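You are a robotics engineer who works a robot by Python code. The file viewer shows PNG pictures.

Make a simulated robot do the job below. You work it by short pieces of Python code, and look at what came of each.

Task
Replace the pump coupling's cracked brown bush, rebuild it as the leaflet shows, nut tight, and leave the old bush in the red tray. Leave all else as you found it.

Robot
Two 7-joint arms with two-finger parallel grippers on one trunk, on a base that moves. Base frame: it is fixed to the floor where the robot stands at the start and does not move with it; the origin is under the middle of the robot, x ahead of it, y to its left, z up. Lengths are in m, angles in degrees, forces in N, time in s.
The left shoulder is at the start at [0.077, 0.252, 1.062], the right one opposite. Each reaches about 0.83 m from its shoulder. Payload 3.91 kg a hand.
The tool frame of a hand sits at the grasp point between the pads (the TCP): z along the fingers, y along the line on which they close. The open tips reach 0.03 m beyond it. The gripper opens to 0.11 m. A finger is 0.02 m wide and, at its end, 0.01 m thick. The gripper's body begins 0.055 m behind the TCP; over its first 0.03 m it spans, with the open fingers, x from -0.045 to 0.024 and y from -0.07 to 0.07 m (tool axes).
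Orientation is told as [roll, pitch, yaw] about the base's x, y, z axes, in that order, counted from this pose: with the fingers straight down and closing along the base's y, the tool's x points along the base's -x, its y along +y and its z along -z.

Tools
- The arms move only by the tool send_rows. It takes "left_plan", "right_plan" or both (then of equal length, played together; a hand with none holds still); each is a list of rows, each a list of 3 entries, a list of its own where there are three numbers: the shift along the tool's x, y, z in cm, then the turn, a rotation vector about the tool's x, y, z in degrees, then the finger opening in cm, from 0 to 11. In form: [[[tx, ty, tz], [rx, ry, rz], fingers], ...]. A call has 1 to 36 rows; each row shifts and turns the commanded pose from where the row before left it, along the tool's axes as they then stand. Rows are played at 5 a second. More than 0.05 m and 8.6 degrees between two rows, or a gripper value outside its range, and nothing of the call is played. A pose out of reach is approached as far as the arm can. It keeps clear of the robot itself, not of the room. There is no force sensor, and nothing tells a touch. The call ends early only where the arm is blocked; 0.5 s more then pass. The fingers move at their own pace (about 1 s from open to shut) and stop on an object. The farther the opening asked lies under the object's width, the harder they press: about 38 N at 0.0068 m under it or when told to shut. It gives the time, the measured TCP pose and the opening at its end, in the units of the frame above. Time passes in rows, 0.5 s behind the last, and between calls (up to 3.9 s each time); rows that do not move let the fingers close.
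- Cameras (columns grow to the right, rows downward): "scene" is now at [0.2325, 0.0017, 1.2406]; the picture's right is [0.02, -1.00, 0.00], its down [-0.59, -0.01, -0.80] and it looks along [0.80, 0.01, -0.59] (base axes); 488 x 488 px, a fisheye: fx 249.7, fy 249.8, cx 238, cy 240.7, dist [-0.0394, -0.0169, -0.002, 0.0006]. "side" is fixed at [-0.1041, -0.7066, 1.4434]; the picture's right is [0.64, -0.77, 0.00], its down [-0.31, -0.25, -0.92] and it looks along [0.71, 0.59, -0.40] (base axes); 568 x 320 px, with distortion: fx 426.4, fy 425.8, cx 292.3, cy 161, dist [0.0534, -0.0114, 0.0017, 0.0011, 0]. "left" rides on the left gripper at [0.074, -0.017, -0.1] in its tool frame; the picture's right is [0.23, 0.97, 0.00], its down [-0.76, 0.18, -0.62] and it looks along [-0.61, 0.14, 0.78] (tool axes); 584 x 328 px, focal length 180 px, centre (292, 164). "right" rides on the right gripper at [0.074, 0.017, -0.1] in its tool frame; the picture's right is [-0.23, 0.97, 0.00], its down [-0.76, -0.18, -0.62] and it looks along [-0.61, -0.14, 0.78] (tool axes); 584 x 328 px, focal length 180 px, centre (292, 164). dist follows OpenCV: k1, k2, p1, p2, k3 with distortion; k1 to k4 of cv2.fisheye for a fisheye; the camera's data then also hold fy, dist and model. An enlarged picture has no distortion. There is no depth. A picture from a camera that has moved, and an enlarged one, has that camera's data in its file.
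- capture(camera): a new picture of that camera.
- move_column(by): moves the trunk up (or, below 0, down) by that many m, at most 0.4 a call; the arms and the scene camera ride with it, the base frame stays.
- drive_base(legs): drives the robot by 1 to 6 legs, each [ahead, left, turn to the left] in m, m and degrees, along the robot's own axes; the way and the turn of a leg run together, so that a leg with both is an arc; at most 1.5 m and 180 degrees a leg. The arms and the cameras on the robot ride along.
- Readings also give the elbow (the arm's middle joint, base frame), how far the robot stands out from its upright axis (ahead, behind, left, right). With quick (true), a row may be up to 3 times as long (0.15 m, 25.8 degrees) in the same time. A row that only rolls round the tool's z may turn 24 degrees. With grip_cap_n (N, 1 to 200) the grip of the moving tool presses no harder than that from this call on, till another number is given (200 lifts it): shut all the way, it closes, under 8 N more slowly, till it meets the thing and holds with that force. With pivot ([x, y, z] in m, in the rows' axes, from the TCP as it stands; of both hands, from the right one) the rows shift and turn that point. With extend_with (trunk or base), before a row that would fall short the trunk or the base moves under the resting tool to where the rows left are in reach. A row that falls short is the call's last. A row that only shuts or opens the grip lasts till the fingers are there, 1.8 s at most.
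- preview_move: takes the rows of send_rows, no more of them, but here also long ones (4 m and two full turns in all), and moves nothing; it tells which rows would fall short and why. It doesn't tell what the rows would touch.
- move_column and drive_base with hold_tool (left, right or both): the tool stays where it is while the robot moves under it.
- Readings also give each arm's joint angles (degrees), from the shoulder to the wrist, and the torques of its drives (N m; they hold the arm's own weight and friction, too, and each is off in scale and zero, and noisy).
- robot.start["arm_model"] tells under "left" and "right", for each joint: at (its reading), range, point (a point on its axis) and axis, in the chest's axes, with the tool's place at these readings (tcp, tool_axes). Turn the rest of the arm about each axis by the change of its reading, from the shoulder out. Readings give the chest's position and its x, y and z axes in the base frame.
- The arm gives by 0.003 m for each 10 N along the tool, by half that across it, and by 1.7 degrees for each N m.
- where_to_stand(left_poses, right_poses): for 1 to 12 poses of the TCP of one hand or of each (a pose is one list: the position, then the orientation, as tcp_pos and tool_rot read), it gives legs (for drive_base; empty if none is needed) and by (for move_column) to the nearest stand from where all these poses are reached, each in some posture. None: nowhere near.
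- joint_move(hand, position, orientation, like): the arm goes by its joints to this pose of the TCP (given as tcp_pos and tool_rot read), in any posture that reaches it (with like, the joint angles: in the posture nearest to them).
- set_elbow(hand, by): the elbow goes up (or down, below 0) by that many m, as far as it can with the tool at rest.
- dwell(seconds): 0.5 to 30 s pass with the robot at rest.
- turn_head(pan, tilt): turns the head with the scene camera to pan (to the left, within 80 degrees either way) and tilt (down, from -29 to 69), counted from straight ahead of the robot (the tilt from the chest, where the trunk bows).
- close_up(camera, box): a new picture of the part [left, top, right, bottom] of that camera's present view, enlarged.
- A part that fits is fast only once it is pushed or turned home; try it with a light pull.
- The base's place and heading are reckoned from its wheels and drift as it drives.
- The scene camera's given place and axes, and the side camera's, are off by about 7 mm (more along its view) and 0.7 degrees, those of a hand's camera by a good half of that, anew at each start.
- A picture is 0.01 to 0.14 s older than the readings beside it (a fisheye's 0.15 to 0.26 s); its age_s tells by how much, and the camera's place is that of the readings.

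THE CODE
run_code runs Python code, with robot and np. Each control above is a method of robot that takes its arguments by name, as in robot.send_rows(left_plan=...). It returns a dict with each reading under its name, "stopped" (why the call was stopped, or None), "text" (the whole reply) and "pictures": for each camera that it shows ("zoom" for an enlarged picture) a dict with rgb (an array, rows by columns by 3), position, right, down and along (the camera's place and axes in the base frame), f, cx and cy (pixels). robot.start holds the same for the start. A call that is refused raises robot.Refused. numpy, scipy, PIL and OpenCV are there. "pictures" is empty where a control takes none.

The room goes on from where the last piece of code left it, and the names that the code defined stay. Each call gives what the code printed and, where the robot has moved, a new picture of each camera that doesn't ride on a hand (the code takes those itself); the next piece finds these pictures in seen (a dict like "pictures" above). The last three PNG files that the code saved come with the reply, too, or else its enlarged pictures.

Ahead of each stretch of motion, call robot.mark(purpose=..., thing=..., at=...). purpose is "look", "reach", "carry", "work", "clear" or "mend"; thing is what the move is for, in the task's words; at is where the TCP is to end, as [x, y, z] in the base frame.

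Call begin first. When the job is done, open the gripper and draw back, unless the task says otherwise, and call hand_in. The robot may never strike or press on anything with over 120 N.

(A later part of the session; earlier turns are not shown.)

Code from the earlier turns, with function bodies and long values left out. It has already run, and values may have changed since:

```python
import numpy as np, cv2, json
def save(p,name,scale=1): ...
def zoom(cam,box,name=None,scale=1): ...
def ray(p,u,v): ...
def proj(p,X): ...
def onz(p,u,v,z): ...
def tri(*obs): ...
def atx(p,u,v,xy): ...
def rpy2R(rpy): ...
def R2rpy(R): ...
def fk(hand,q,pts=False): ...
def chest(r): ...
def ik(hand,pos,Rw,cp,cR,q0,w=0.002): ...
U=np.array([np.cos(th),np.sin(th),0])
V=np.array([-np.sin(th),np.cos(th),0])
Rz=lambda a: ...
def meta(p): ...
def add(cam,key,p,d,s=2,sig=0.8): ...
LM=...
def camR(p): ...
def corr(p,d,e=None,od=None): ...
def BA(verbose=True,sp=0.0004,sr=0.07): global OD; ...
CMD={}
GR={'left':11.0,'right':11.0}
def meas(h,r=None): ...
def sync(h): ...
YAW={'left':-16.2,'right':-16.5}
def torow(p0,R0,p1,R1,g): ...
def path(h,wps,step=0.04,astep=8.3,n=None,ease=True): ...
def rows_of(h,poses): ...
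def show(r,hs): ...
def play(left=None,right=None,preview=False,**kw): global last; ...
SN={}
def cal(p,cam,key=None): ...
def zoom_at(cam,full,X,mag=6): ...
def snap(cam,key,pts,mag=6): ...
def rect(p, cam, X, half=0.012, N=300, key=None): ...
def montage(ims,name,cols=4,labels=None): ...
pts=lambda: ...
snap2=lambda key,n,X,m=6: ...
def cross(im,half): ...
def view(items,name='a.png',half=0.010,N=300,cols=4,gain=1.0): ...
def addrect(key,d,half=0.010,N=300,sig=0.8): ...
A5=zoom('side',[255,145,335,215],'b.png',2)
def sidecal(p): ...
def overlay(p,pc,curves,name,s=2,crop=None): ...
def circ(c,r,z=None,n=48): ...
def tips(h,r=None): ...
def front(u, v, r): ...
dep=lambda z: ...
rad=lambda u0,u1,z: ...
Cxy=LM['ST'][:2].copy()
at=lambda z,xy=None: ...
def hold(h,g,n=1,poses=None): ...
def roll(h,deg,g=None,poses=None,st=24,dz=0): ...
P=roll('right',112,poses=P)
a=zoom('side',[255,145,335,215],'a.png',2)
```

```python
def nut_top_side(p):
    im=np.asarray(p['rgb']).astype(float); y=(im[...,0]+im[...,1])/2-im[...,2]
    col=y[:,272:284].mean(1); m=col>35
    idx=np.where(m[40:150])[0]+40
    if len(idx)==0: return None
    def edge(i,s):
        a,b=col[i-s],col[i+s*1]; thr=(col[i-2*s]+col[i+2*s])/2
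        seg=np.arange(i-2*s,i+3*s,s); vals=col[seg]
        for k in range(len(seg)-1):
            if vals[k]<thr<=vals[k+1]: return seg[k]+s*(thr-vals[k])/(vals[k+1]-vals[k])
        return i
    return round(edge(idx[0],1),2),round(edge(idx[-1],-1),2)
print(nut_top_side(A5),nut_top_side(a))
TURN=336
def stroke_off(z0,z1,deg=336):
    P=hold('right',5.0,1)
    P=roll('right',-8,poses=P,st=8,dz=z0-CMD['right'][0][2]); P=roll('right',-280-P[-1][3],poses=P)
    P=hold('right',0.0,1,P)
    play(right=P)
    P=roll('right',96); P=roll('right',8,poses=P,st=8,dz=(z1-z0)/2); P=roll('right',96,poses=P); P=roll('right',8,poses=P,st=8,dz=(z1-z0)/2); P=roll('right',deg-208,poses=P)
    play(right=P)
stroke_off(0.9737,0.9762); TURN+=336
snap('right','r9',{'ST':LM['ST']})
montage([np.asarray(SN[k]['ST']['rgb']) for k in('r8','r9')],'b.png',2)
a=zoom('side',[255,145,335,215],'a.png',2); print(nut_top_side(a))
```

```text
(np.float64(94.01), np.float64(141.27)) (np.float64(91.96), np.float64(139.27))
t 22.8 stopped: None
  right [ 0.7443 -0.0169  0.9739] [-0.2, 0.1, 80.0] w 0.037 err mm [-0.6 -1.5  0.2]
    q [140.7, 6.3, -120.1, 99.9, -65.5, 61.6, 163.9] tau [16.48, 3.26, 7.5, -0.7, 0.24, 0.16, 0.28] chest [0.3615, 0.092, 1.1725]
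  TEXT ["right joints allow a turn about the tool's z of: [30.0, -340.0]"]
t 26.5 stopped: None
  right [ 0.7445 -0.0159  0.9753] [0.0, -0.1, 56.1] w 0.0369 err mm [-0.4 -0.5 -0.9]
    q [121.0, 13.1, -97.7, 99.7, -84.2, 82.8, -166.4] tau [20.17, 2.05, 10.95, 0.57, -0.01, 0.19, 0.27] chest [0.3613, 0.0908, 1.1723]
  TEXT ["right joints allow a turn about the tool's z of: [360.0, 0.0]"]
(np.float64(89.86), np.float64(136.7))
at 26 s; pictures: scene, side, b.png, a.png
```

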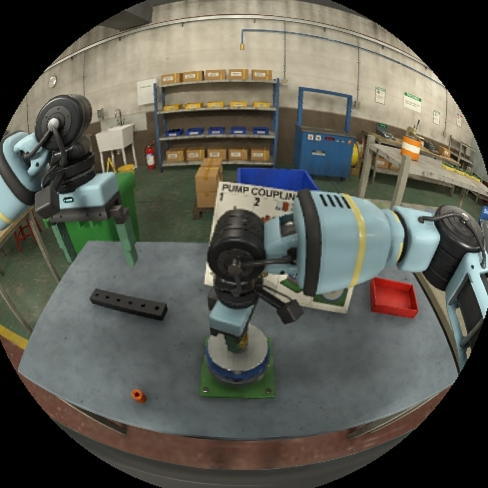

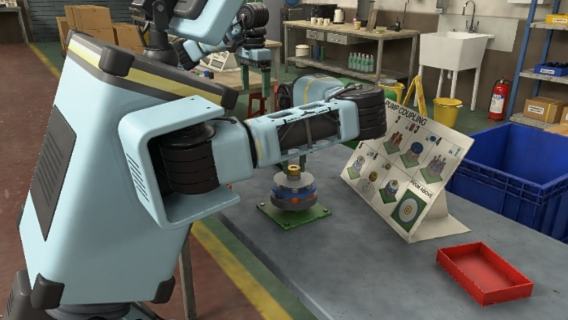

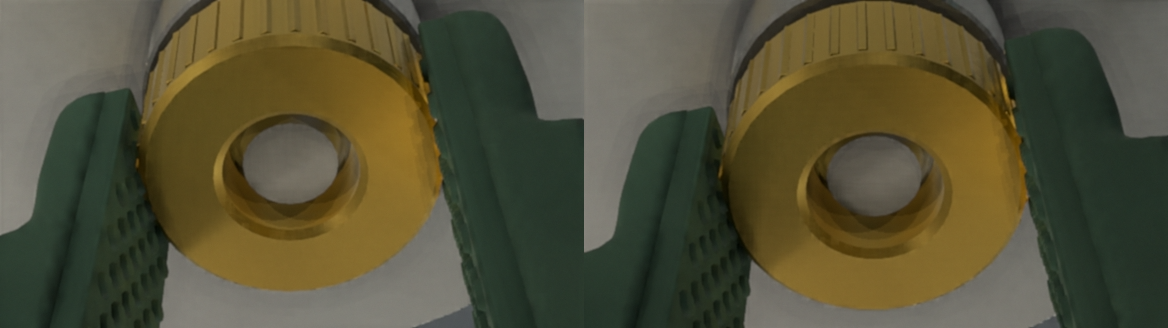

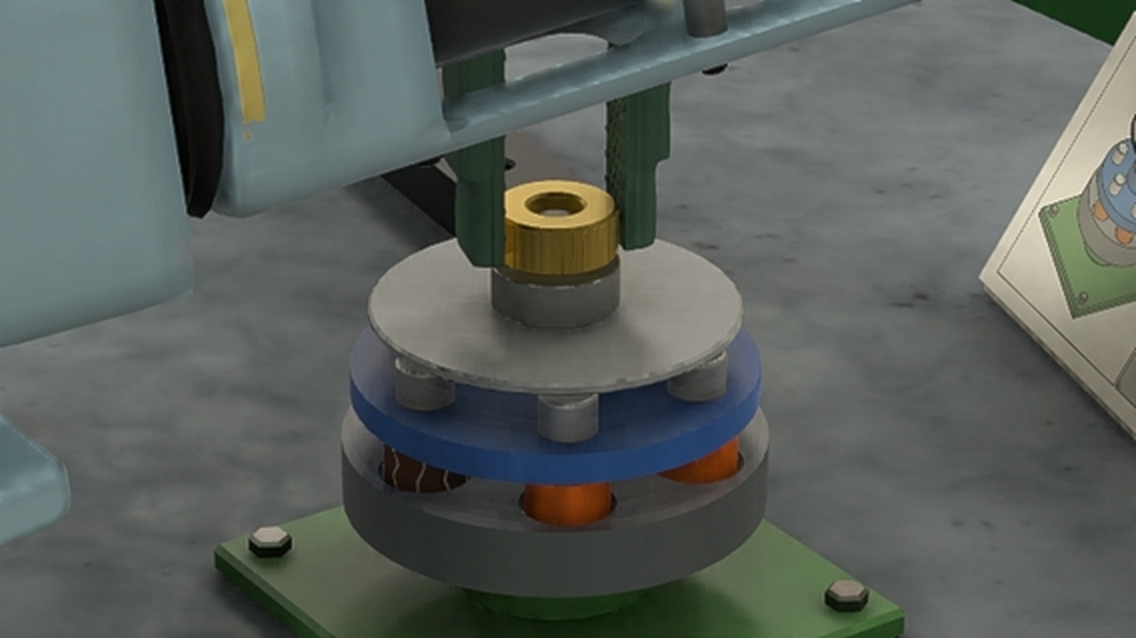

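```python
stroke_off(0.9751,0.9778); TURN+=336
snap('right','r10',{'ST':LM['ST']})
montage([np.asarray(SN[k]['ST']['rgb']) for k in('r9','r10')],'b.png',2)
a=zoom('side',[255,145,335,215],'a.png',2); print(nut_top_side(a))
```

```text
t 31.2 stopped: None
  right [ 0.7445 -0.0158  0.9757] [-0.2, 0.2, 80.1] w 0.0368 err mm [-0.4 -0.4  0.6]
    q [140.7, 6.7, -119.2, 99.9, -65.8, 62.5, 164.0] tau [17.07, 2.75, 7.78, -0.49, 0.19, 0.1, 0.28] chest [0.3616, 0.0921, 1.1697]
  TEXT ["right joints allow a turn about the tool's z of: [30.0, -340.0]"]
t 34.9 stopped: None
  right [ 0.7454 -0.0153  0.9779] [0.1, 0.0, 56.0] w 0.0368 err mm [0.5 0.1 0.1]
    q [121.3, 13.1, -96.8, 99.8, -84.2, 83.8, -166.2] tau [20.16, 1.81, 11.41, 0.47, -0.05, 0.15, 0.31] chest [0.3619, 0.0921, 1.1693]
  TEXT ["right joints allow a turn about the tool's z of: [360.0, 0.0]"]
(np.float64(87.88), np.float64(134.71))
at 35 s; pictures: scene, side, b.png, a.png
```

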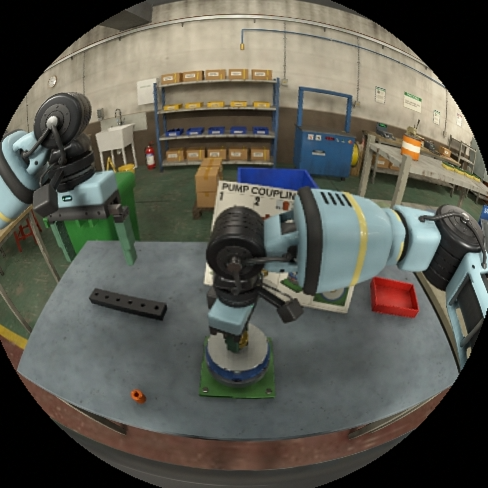

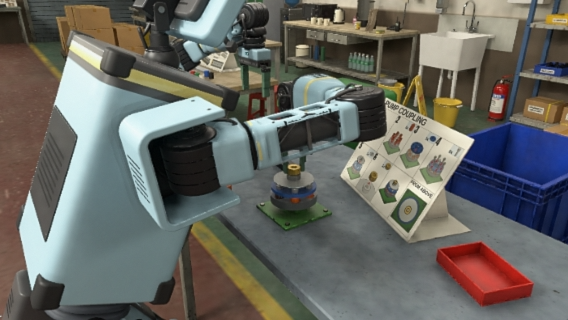

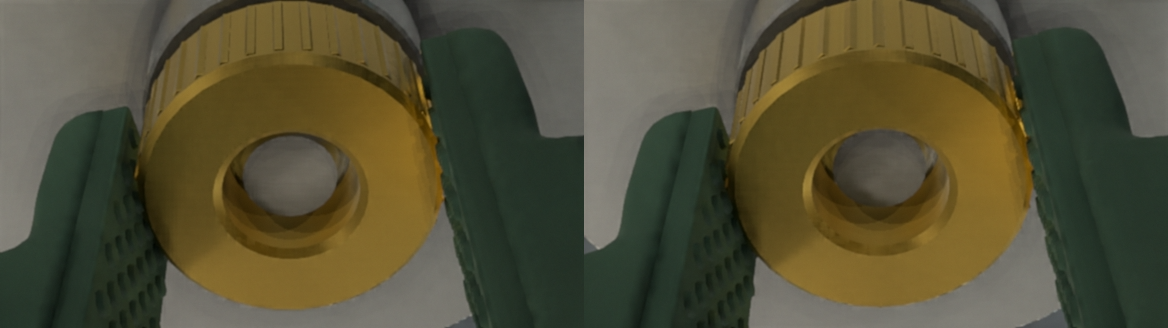

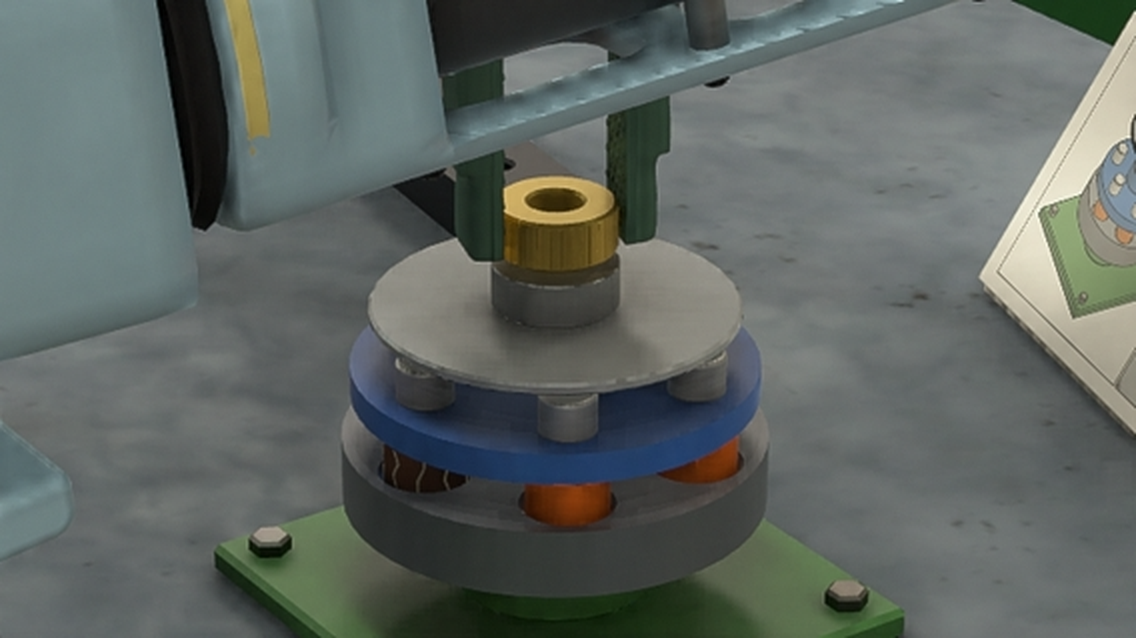

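```python
stroke_off(0.9765,0.9794); TURN+=336
snap('right','r11',{'ST':LM['ST']})
montage([np.asarray(SN[k]['ST']['rgb']) for k in('r10','r11')],'b.png',2)
a=zoom('side',[255,145,335,215],'a.png',2); print(nut_top_side(a))
```

```text
t 40.0 stopped: None
  right [ 0.7451 -0.016   0.9769] [0.0, -0.1, 80.0] w 0.0368 err mm [ 0.2 -0.6  0.4]
    q [139.5, 7.2, -118.3, 99.8, -66.7, 63.6, 164.2] tau [17.01, 2.51, 7.55, -0.98, 0.22, 0.21, 0.26] chest [0.3602, 0.0918, 1.1712]
  TEXT ["right joints allow a turn about the tool's z of: [30.0, -340.0]"]
t 43.7 stopped: None
  right [ 0.7448 -0.0147  0.9778] [0.0, 0.2, 56.1] w 0.0368 err mm [-0.1  0.7 -1.6]
    q [121.2, 13.2, -96.7, 99.8, -84.1, 83.9, -166.4] tau [19.13, 1.98, 10.48, -0.22, -0.37, 0.1, 0.14] chest [0.3616, 0.0914, 1.1699]
  TEXT ["right joints allow a turn about the tool's z of: [360.0, 0.0]"]
(np.float64(85.74), np.float64(133.11))
at 44 s; pictures: scene, side, b.png, a.png
```

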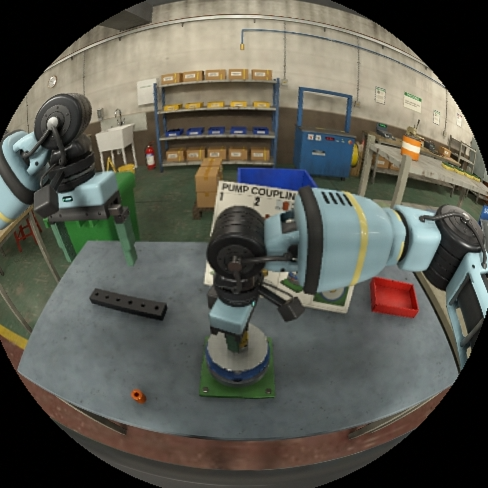

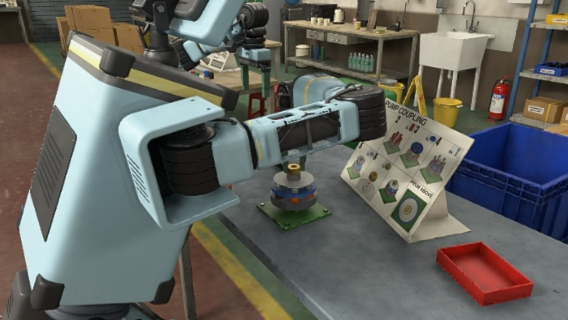

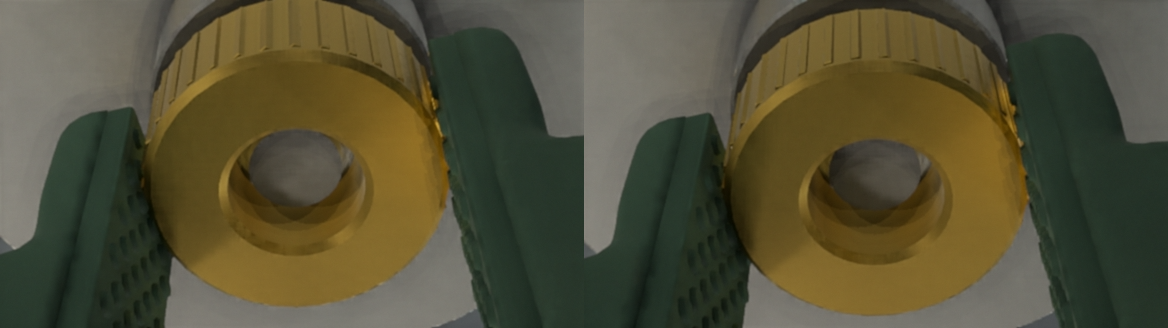

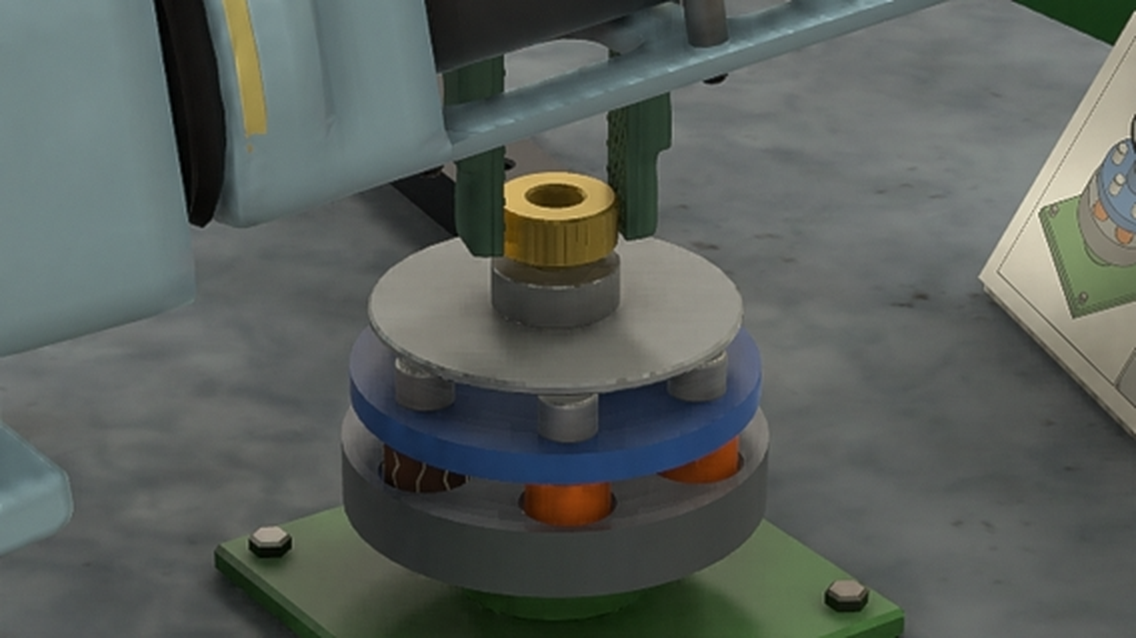

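```python
stroke_off(0.9779,0.9809); TURN+=336
snap('right','r12',{'ST':LM['ST']})
montage([np.asarray(SN[k]['ST']['rgb']) for k in('r11','r12')],'b.png',2)
a=zoom('side',[255,145,335,215],'a.png',2); print(nut_top_side(a))
```

```text
t 48.2 stopped: None
  right [ 0.745  -0.0162  0.9779] [-0.2, 0.1, 79.7] w 0.0365 err mm [ 0.1 -0.8  0. ]
    q [140.0, 7.4, -117.9, 99.9, -66.7, 63.9, 164.6] tau [17.1, 2.94, 7.73, -0.49, 0.12, 0.17, 0.24] chest [0.3612, 0.092, 1.1707]
  TEXT ["right joints allow a turn about the tool's z of: [30.0, -340.0]"]
t 51.9 stopped: None
  right [ 0.7444 -0.0159  0.9816] [0.1, -0.1, 56.0] w 0.0365 err mm [-0.5 -0.5  0.7]
    q [121.2, 13.3, -95.9, 99.9, -84.1, 84.5, -166.3] tau [18.18, 1.6, 9.8, 1.2, 0.21, 0.24, 0.23] chest [0.3614, 0.0919, 1.1704]
  TEXT ["right joints allow a turn about the tool's z of: [360.0, 0.0]"]
(np.float64(81.62), np.float64(128.61))
at 52 s; pictures: scene, side, b.png, a.png
```

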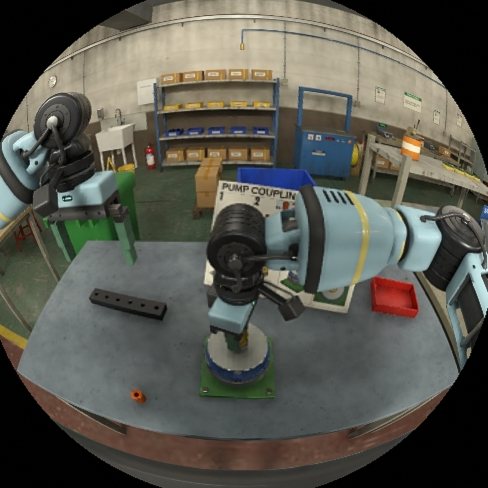

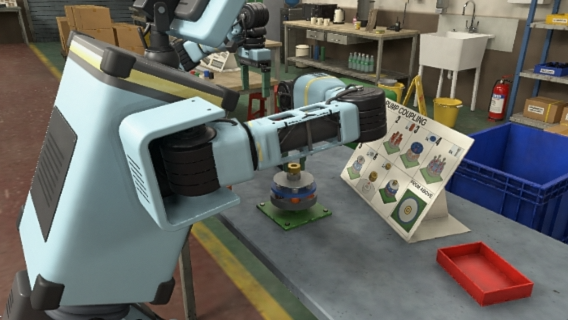

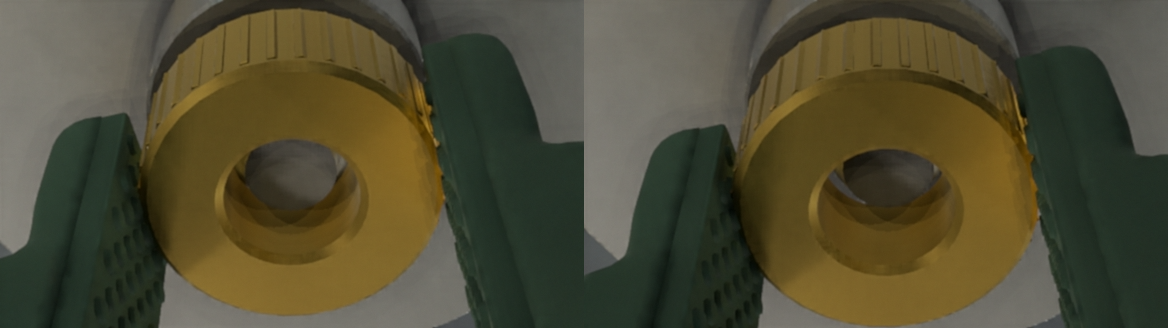

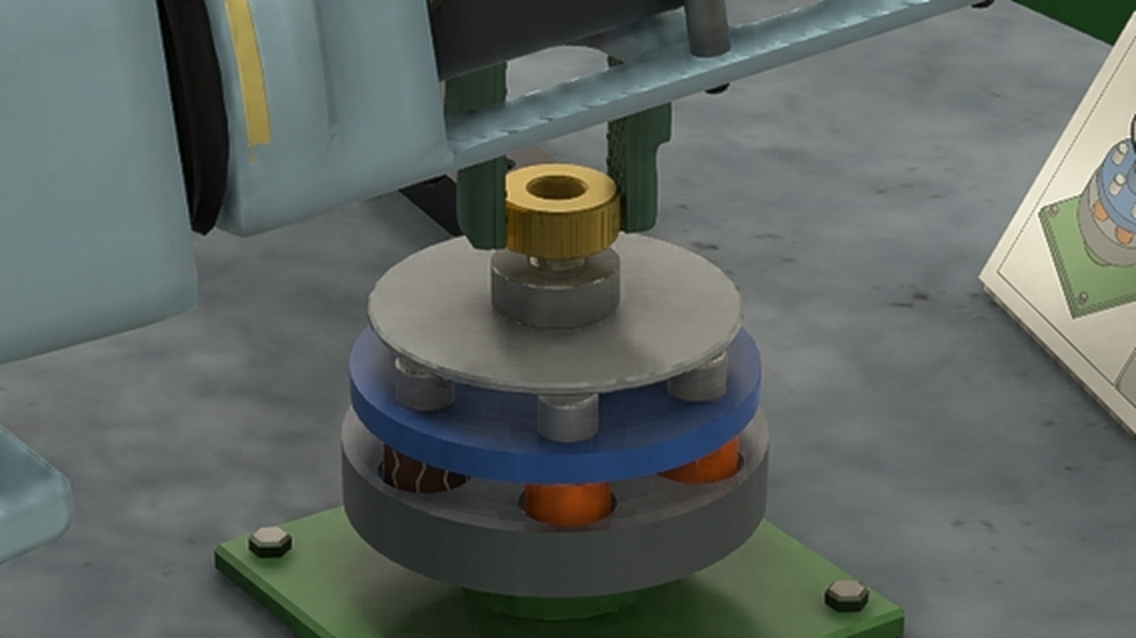

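```python
W=lambda u,v,z:(u*U+v*V+[0,0,z]).tolist()
ZT=0.822
NUT=W(0.63,0.035,ZT)[:2]
robot.mark(purpose='carry',thing='nut',at=at(0.851,NUT))
mid=Cxy*0.35+np.array(NUT)*0.65
P=path('right',[(at(0.990),54,0,0.006),(at(1.003),48,0,0.014),(at(1.005,Cxy*0.85+np.array(NUT)*0.15),40,0),(at(0.975,mid),16,0),(at(0.91,NUT),-10,0),(at(0.866,NUT),-16,0,0.025),(at(0.851,NUT),-16,0,0.006)])
play(right=P,preview=True)
play(right=P)
snap('right','r13',{'nut':at(ZT+0.016,NUT)+[4],'FR':LM['FR']})
save(SN['r13']['nut'],'b.png',1.5)
Sfull=robot.capture(camera='side')['pictures']['side']
a=zoom_at('side',Sfull,at(ZT+.02,NUT),6); save(a,'a.png',2)
A7=zoom('scene',[200,305,280,385],'c.png',2)
```

```text
16 rows: every row is in reach
t 55.3 stopped: None
  right [ 0.6156 -0.1401  0.8521] [0.0, 0.1, -15.8] w 0.0365 err mm [ 0.4 -0.1  1.1]
    q [111.3, 40.3, -110.9, 129.2, -106.7, 74.0, -88.8] tau [13.04, -0.12, 7.58, 3.29, 0.0, 0.05, 0.3] chest [0.3617, 0.0915, 1.1681]
  TEXT ["right joints allow a turn about the tool's z of: [270.0, -90.0]"]
at 55 s; pictures: scene, side, b.png, a.png, c.png
```

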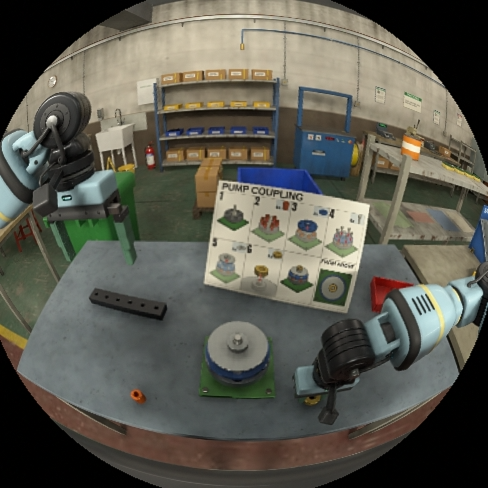

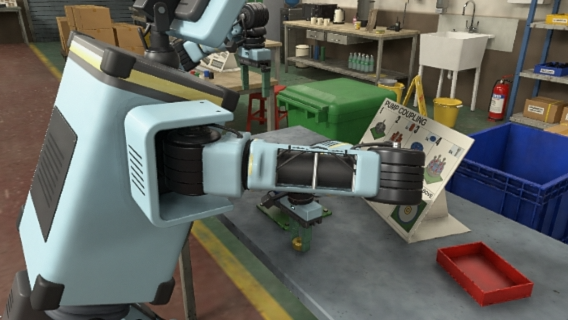

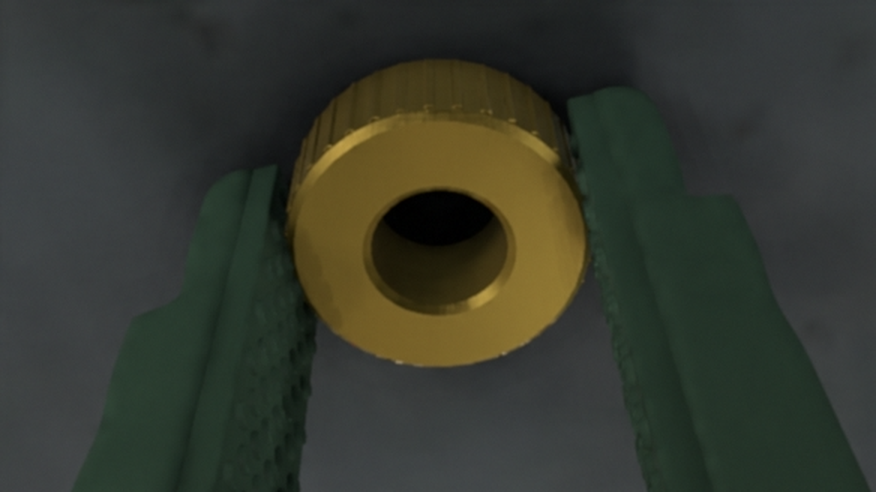

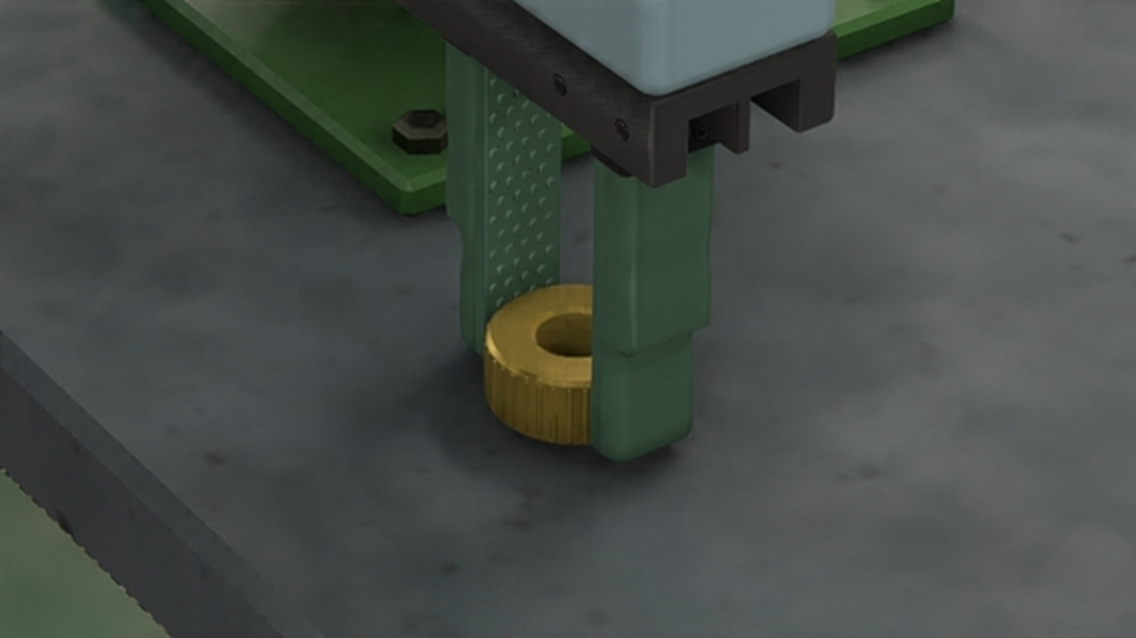

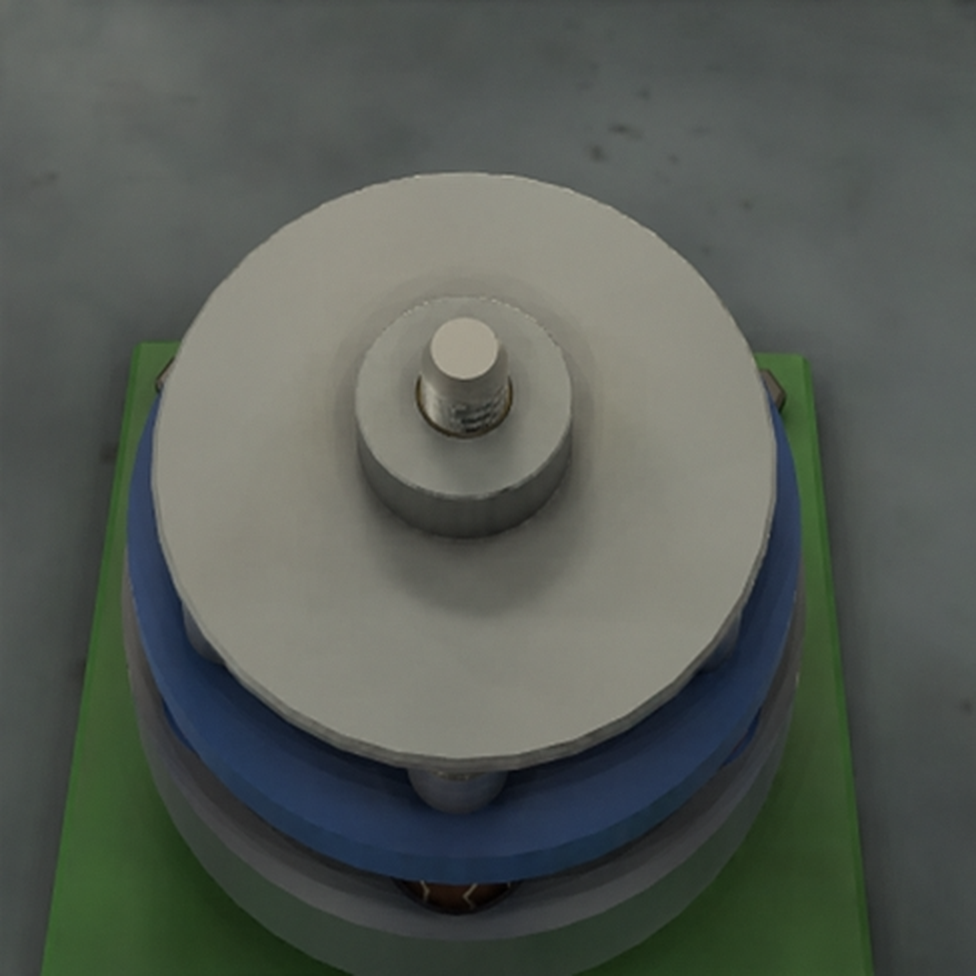

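```python
nutside0=a
robot.mark(purpose='clear',thing='nut',at=at(0.90,NUT))
P=hold('right',5.4,1); play(right=P+path('right',[(at(0.862,NUT),-16,5.4,0.012),(at(0.90,NUT),-16,5.4)]))
snap('right','r14',{'nut':at(ZT+0.016,NUT),'FR':LM['FR']})
nutside1=zoom_at('side',Sfull,at(ZT+.02,NUT),6)
robot.mark(purpose='reach',thing='cover',at=at(0.9585))
n=np.array(NUT)
P=path('right',[(at(0.965,n*.8+Cxy*.2),-16,5.4),(at(1.003,n*.4+Cxy*.6),-16,5.4),(at(1.0,n*.08+Cxy*.92),-16,5.4),(at(0.985),-16,5.4,0.02),(at(0.9585),-16,5.4,0.012)])
play(right=P)
snap('right','r15',{'ST':LM['ST'],'cov':at(0.94)+[3]})
save(SN['r15']['cov'],'b.png',1.5)
montage([np.asarray(p['rgb']) for p in(nutside0,nutside1)],'c.png',2)
a=zoom('side',[255,145,335,215],'a.png',2)
```

```text
t 56.6 stopped: None
  right [ 0.6158 -0.1413  0.8994] [0.0, 0.1, -15.8] w 0.0538 err mm [ 0.6 -1.3 -0.6]
    q [116.4, 41.6, -107.4, 131.9, -99.5, 77.0, -89.3] tau [14.29, 0.16, 8.17, 2.59, 0.32, 0.24, 0.21] chest [0.3608, 0.092, 1.1709]
  TEXT ["right joints allow a turn about the tool's z of: [260.0, -80.0]"]
t 59.5 stopped: None
  right [ 0.7442 -0.0155  0.9605] [0.0, 0.1, -15.8] w 0.0538 err mm [-0.7 -0.1  2. ]
    q [121.2, 13.0, -99.1, 100.1, -84.8, 81.4, -94.3] tau [17.14, 0.97, 8.57, 1.27, 0.21, 0.11, 0.21] chest [0.3625, 0.0912, 1.1674]
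  TEXT ["right joints allow a turn about the tool's z of: [270.0, -70.0]"]
at 59 s; pictures: scene, side, b.png, c.png, a.png
```

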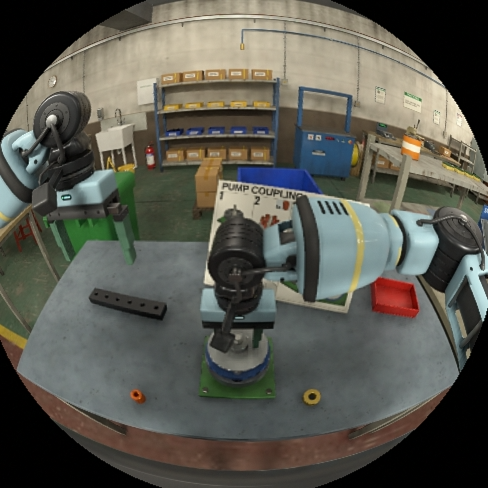

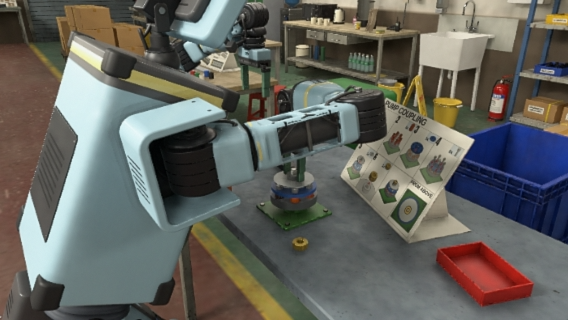

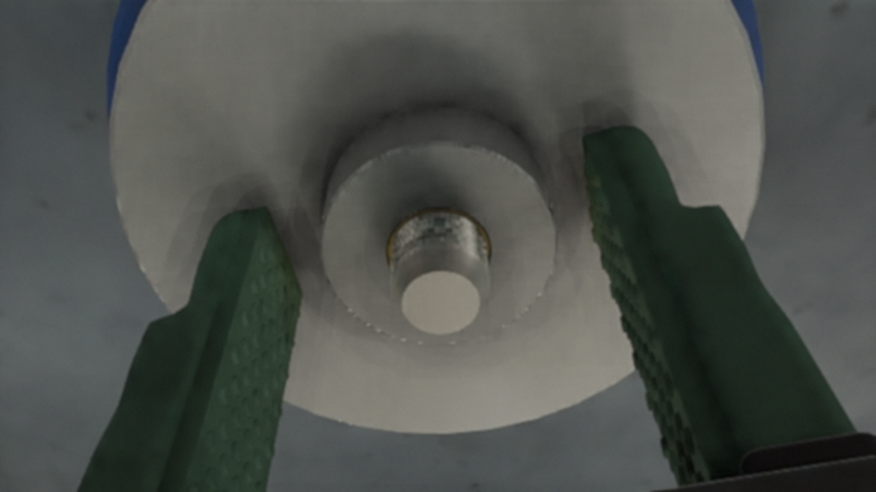

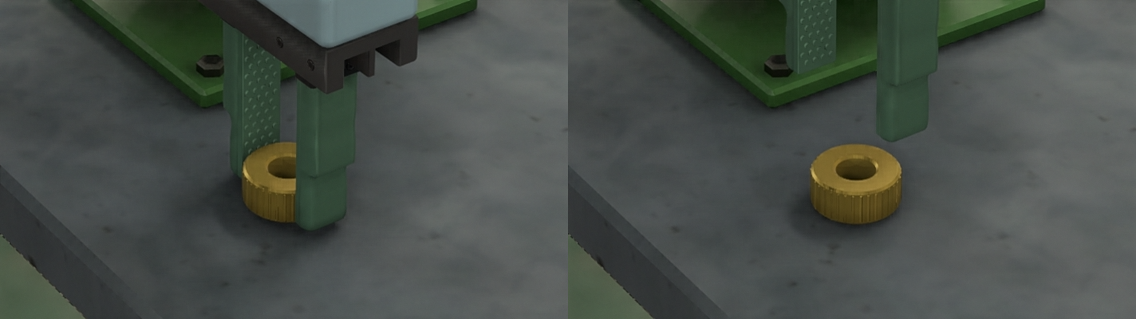

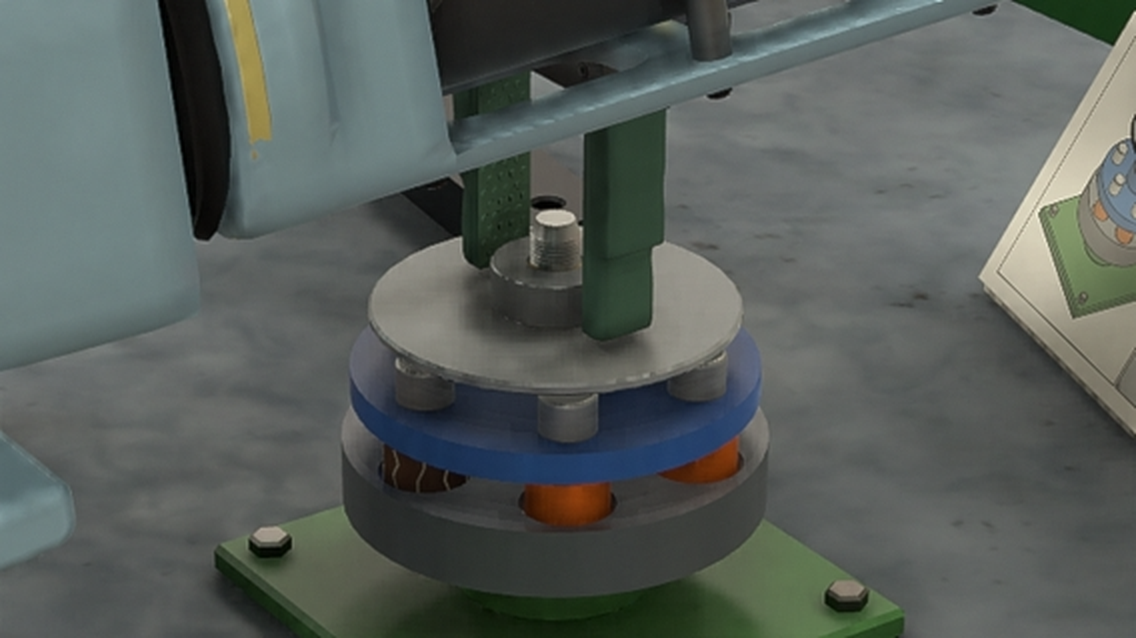

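```python
COV=W(0.69,-0.125,ZT)[:2]; cv_=np.array(COV)
robot.mark(purpose='carry',thing='cover',at=at(0.853,COV))
play(right=hold('right',0.0,1))
snap('right','r16',{'ST':LM['ST'],'cov':at(0.94)+[3]})
P=path('right',[(at(0.966),-16,0,0.004),(at(0.995),-16,0,0.01),(at(1.008),-16,0,0.014)])
play(right=P)
a=zoom('side',[255,135,335,205],'a.png',2)
snap('right','r17',{'cov':at(0.99)+[3]})
montage([np.asarray(SN[k]['cov']['rgb']) for k in('r16','r17')],'b.png',2)
```

```text
t 60.0 stopped: None
  right [ 0.7443 -0.0152  0.9605] [0.0, 0.1, -15.8] w 0.0393 err mm [-0.6  0.2  2. ]
    q [121.2, 12.9, -99.1, 100.1, -84.8, 81.4, -94.3] tau [16.99, 1.44, 9.15, 1.77, 0.13, 0.1, 0.15] chest [0.3625, 0.0913, 1.1674]
  TEXT ["right joints allow a turn about the tool's z of: [270.0, -70.0]"]
t 61.6 stopped: None
  right [ 0.7444 -0.0162  1.0092] [0.1, 0.1, -15.8] w 0.0393 err mm [-0.5 -0.8  1.2]
    q [125.1, 13.3, -95.1, 99.5, -80.2, 85.7, -95.1] tau [17.93, 1.11, 9.71, 0.85, 0.15, 0.2, 0.24] chest [0.3625, 0.0913, 1.1674]
  TEXT ["right joints allow a turn about the tool's z of: [300.0, -70.0]"]
at 62 s; pictures: scene, side, a.png, b.png
```

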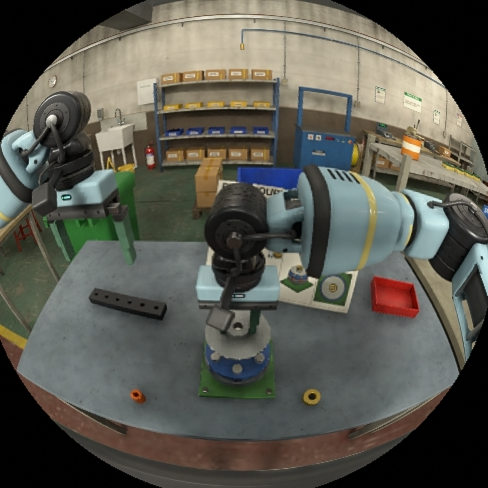

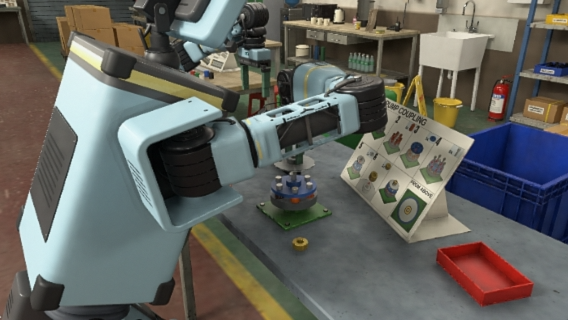

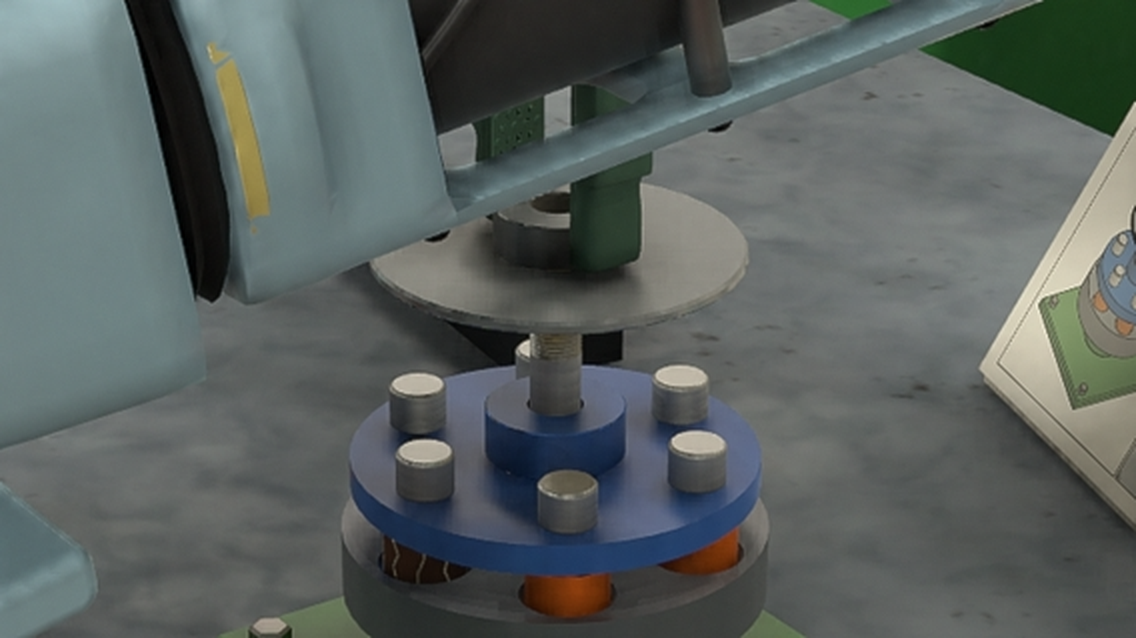

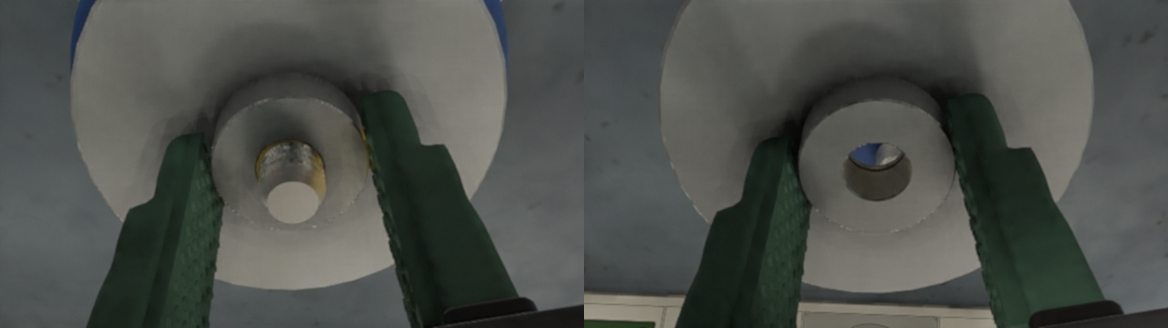

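```python
sync('left'); 
C3=np.r_[Cxy,0]
PR=path('right',[(at(1.008,Cxy*.8+cv_*.2),-18,0,0.033),(at(0.99,Cxy*.45+cv_*.55),-24,0),(at(0.93,Cxy*.1+cv_*.9),-29,0),(at(0.89,COV),-30,0),(at(0.866,COV),-30,0,0.014),(at(0.8528,COV),-30,0,0.005)])
hov=C3+0.065*V+0.02*U+[0,0,1.04]
PL=path('left',[(CMD['left'][0]*.85+hov*.15,-16,9.5,0.008),(hov,-16,3.2,0.018)])
print(len(PR),len(PL))
play(left=PL,right=PR,preview=True)
play(left=PL,right=PR)
Sfull=robot.capture(camera='side')['pictures']['side']
cs0=zoom_at('side',Sfull,at(ZT+.02,COV),5); save(cs0,'a.png',2)
snap('right','r18',{'cov':at(0.835,COV)+[3]})
ang0=-16+180
PIN={k:C3+0.047*np.array([np.cos(np.radians(ang0+60*k)),np.sin(np.radians(ang0+60*k)),0])+[0,0,0.9235] for k in range(6)}
for k in PIN: LM['P%d'%k]=PIN[k]
snap('left','l2',{n:LM[n] for n in['ST','FL','FR','BL','BR','H6','H5','H4','H3','H2','H1','NB']+['P%d'%k for k in range(6)]}|{'all':at(0.92)+[2.5]})
save(SN['l2']['full'],'b.png',2)
A8=zoom('scene',[200,305,280,385],'c.png',2)
```

```text
16 13
16 rows: every row is in reach
t 65.1 stopped: None
  left [0.7831 0.0416 1.0407] [0.0, -0.1, -16.2] w 0.0321 err mm [1.  0.1 0.7]
    q [123.1, 24.8, -89.9, 102.9, -81.1, 92.0, -101.6] tau [18.58, 1.08, 7.77, 0.12, -0.12, -0.1, 0.09] chest [0.3599, 0.0924, 1.1735]
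  right [ 0.6282 -0.3104  0.8563] [-0.1, -0.2, -29.8] w 0.0393 err mm [-0.6 -0.1  3.5]
    q [111.2, 64.1, -108.9, 119.2, -102.0, 72.1, -109.4] tau [10.21, -0.24, 6.63, 2.5, 0.17, 0.24, 0.32] chest [0.3599, 0.0924, 1.1735]
  TEXT ["left joints allow a turn about the tool's z of: [70.0, -300.0]", "right joints allow a turn about the tool's z of: [280.0, -60.0]"]
at 65 s; pictures: scene, side, a.png, b.png, c.png
```

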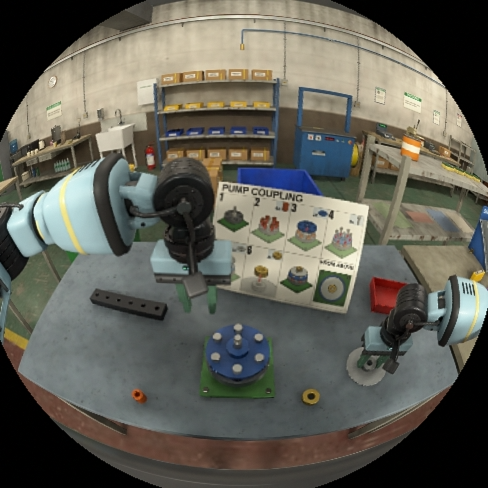

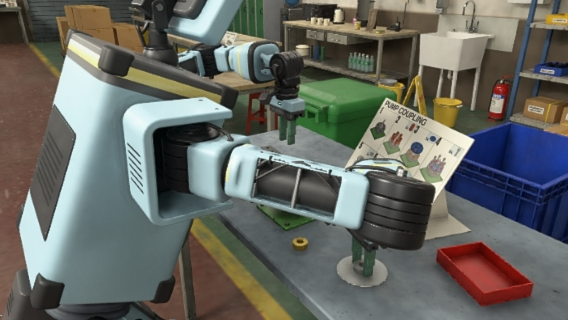

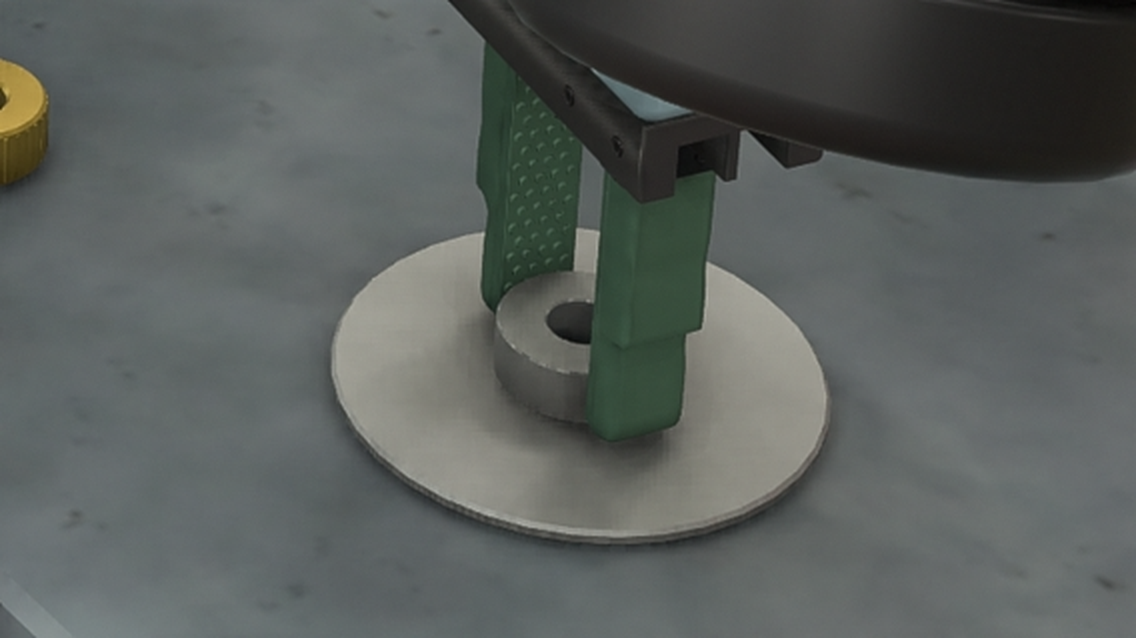

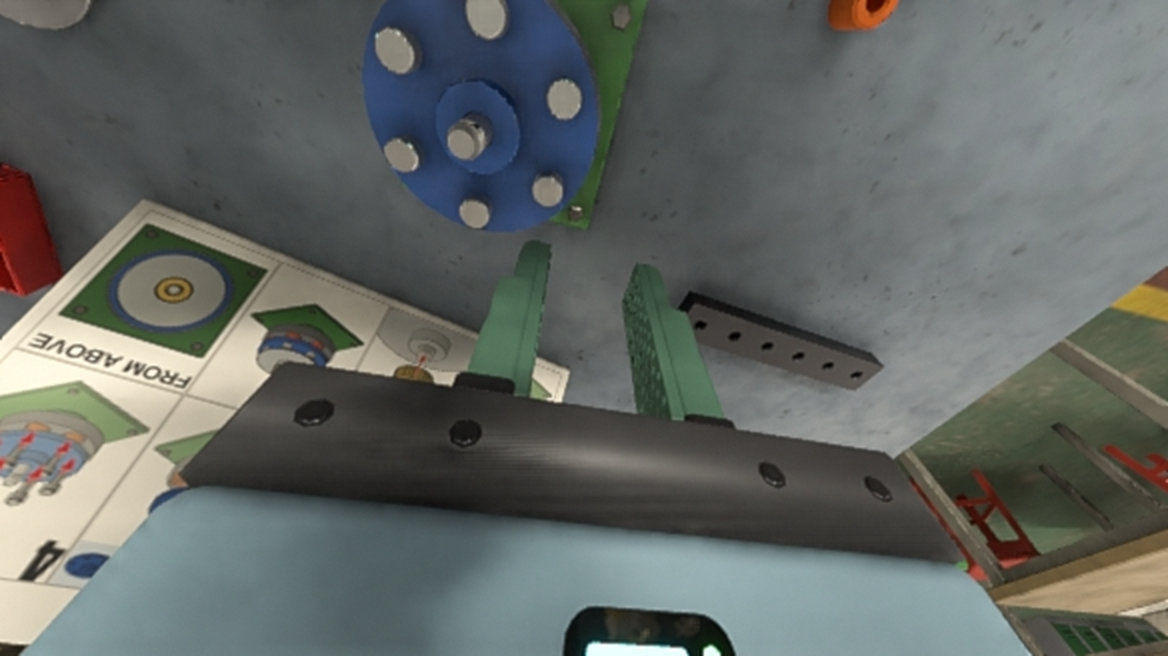

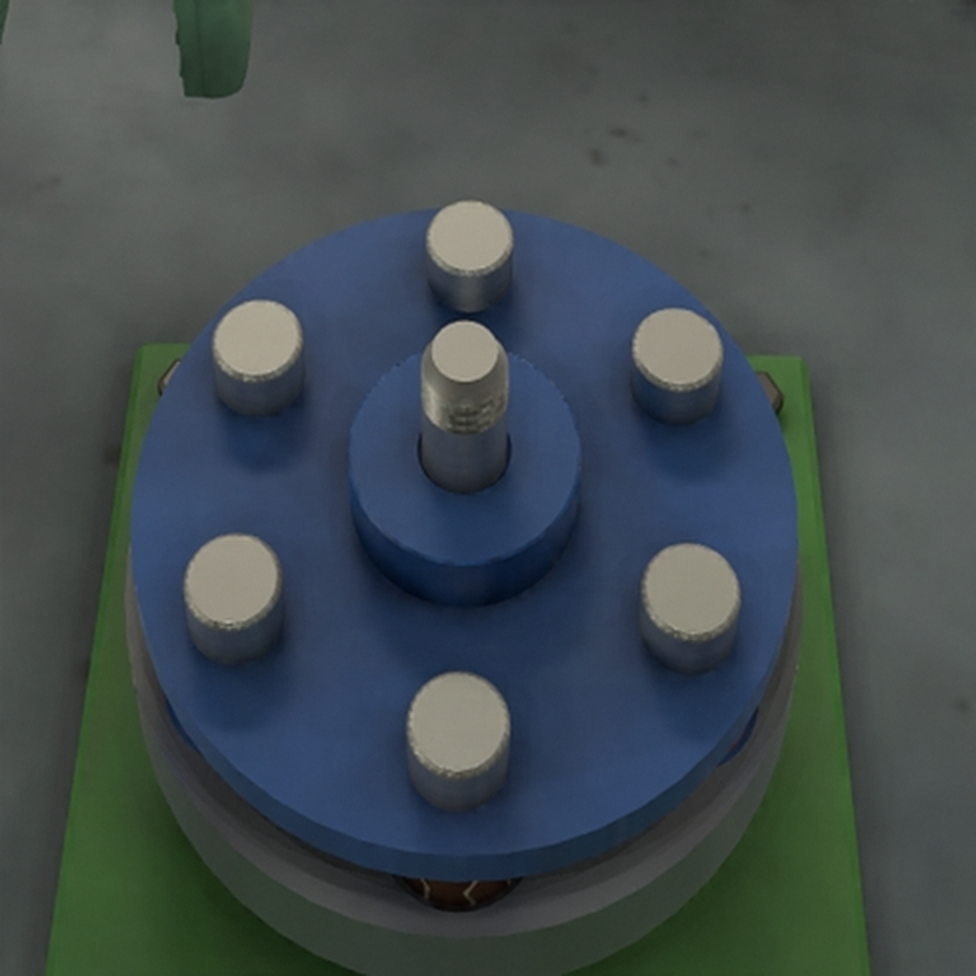

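```python
view([('l2',n) for n in['ST','FL','BL','NB']+['P%d'%k for k in range(6)]+['H6','H5','H4','H3','H2','H1']],half=0.012,N=288)
```

```text
at 65 s; pictures: a.png
```

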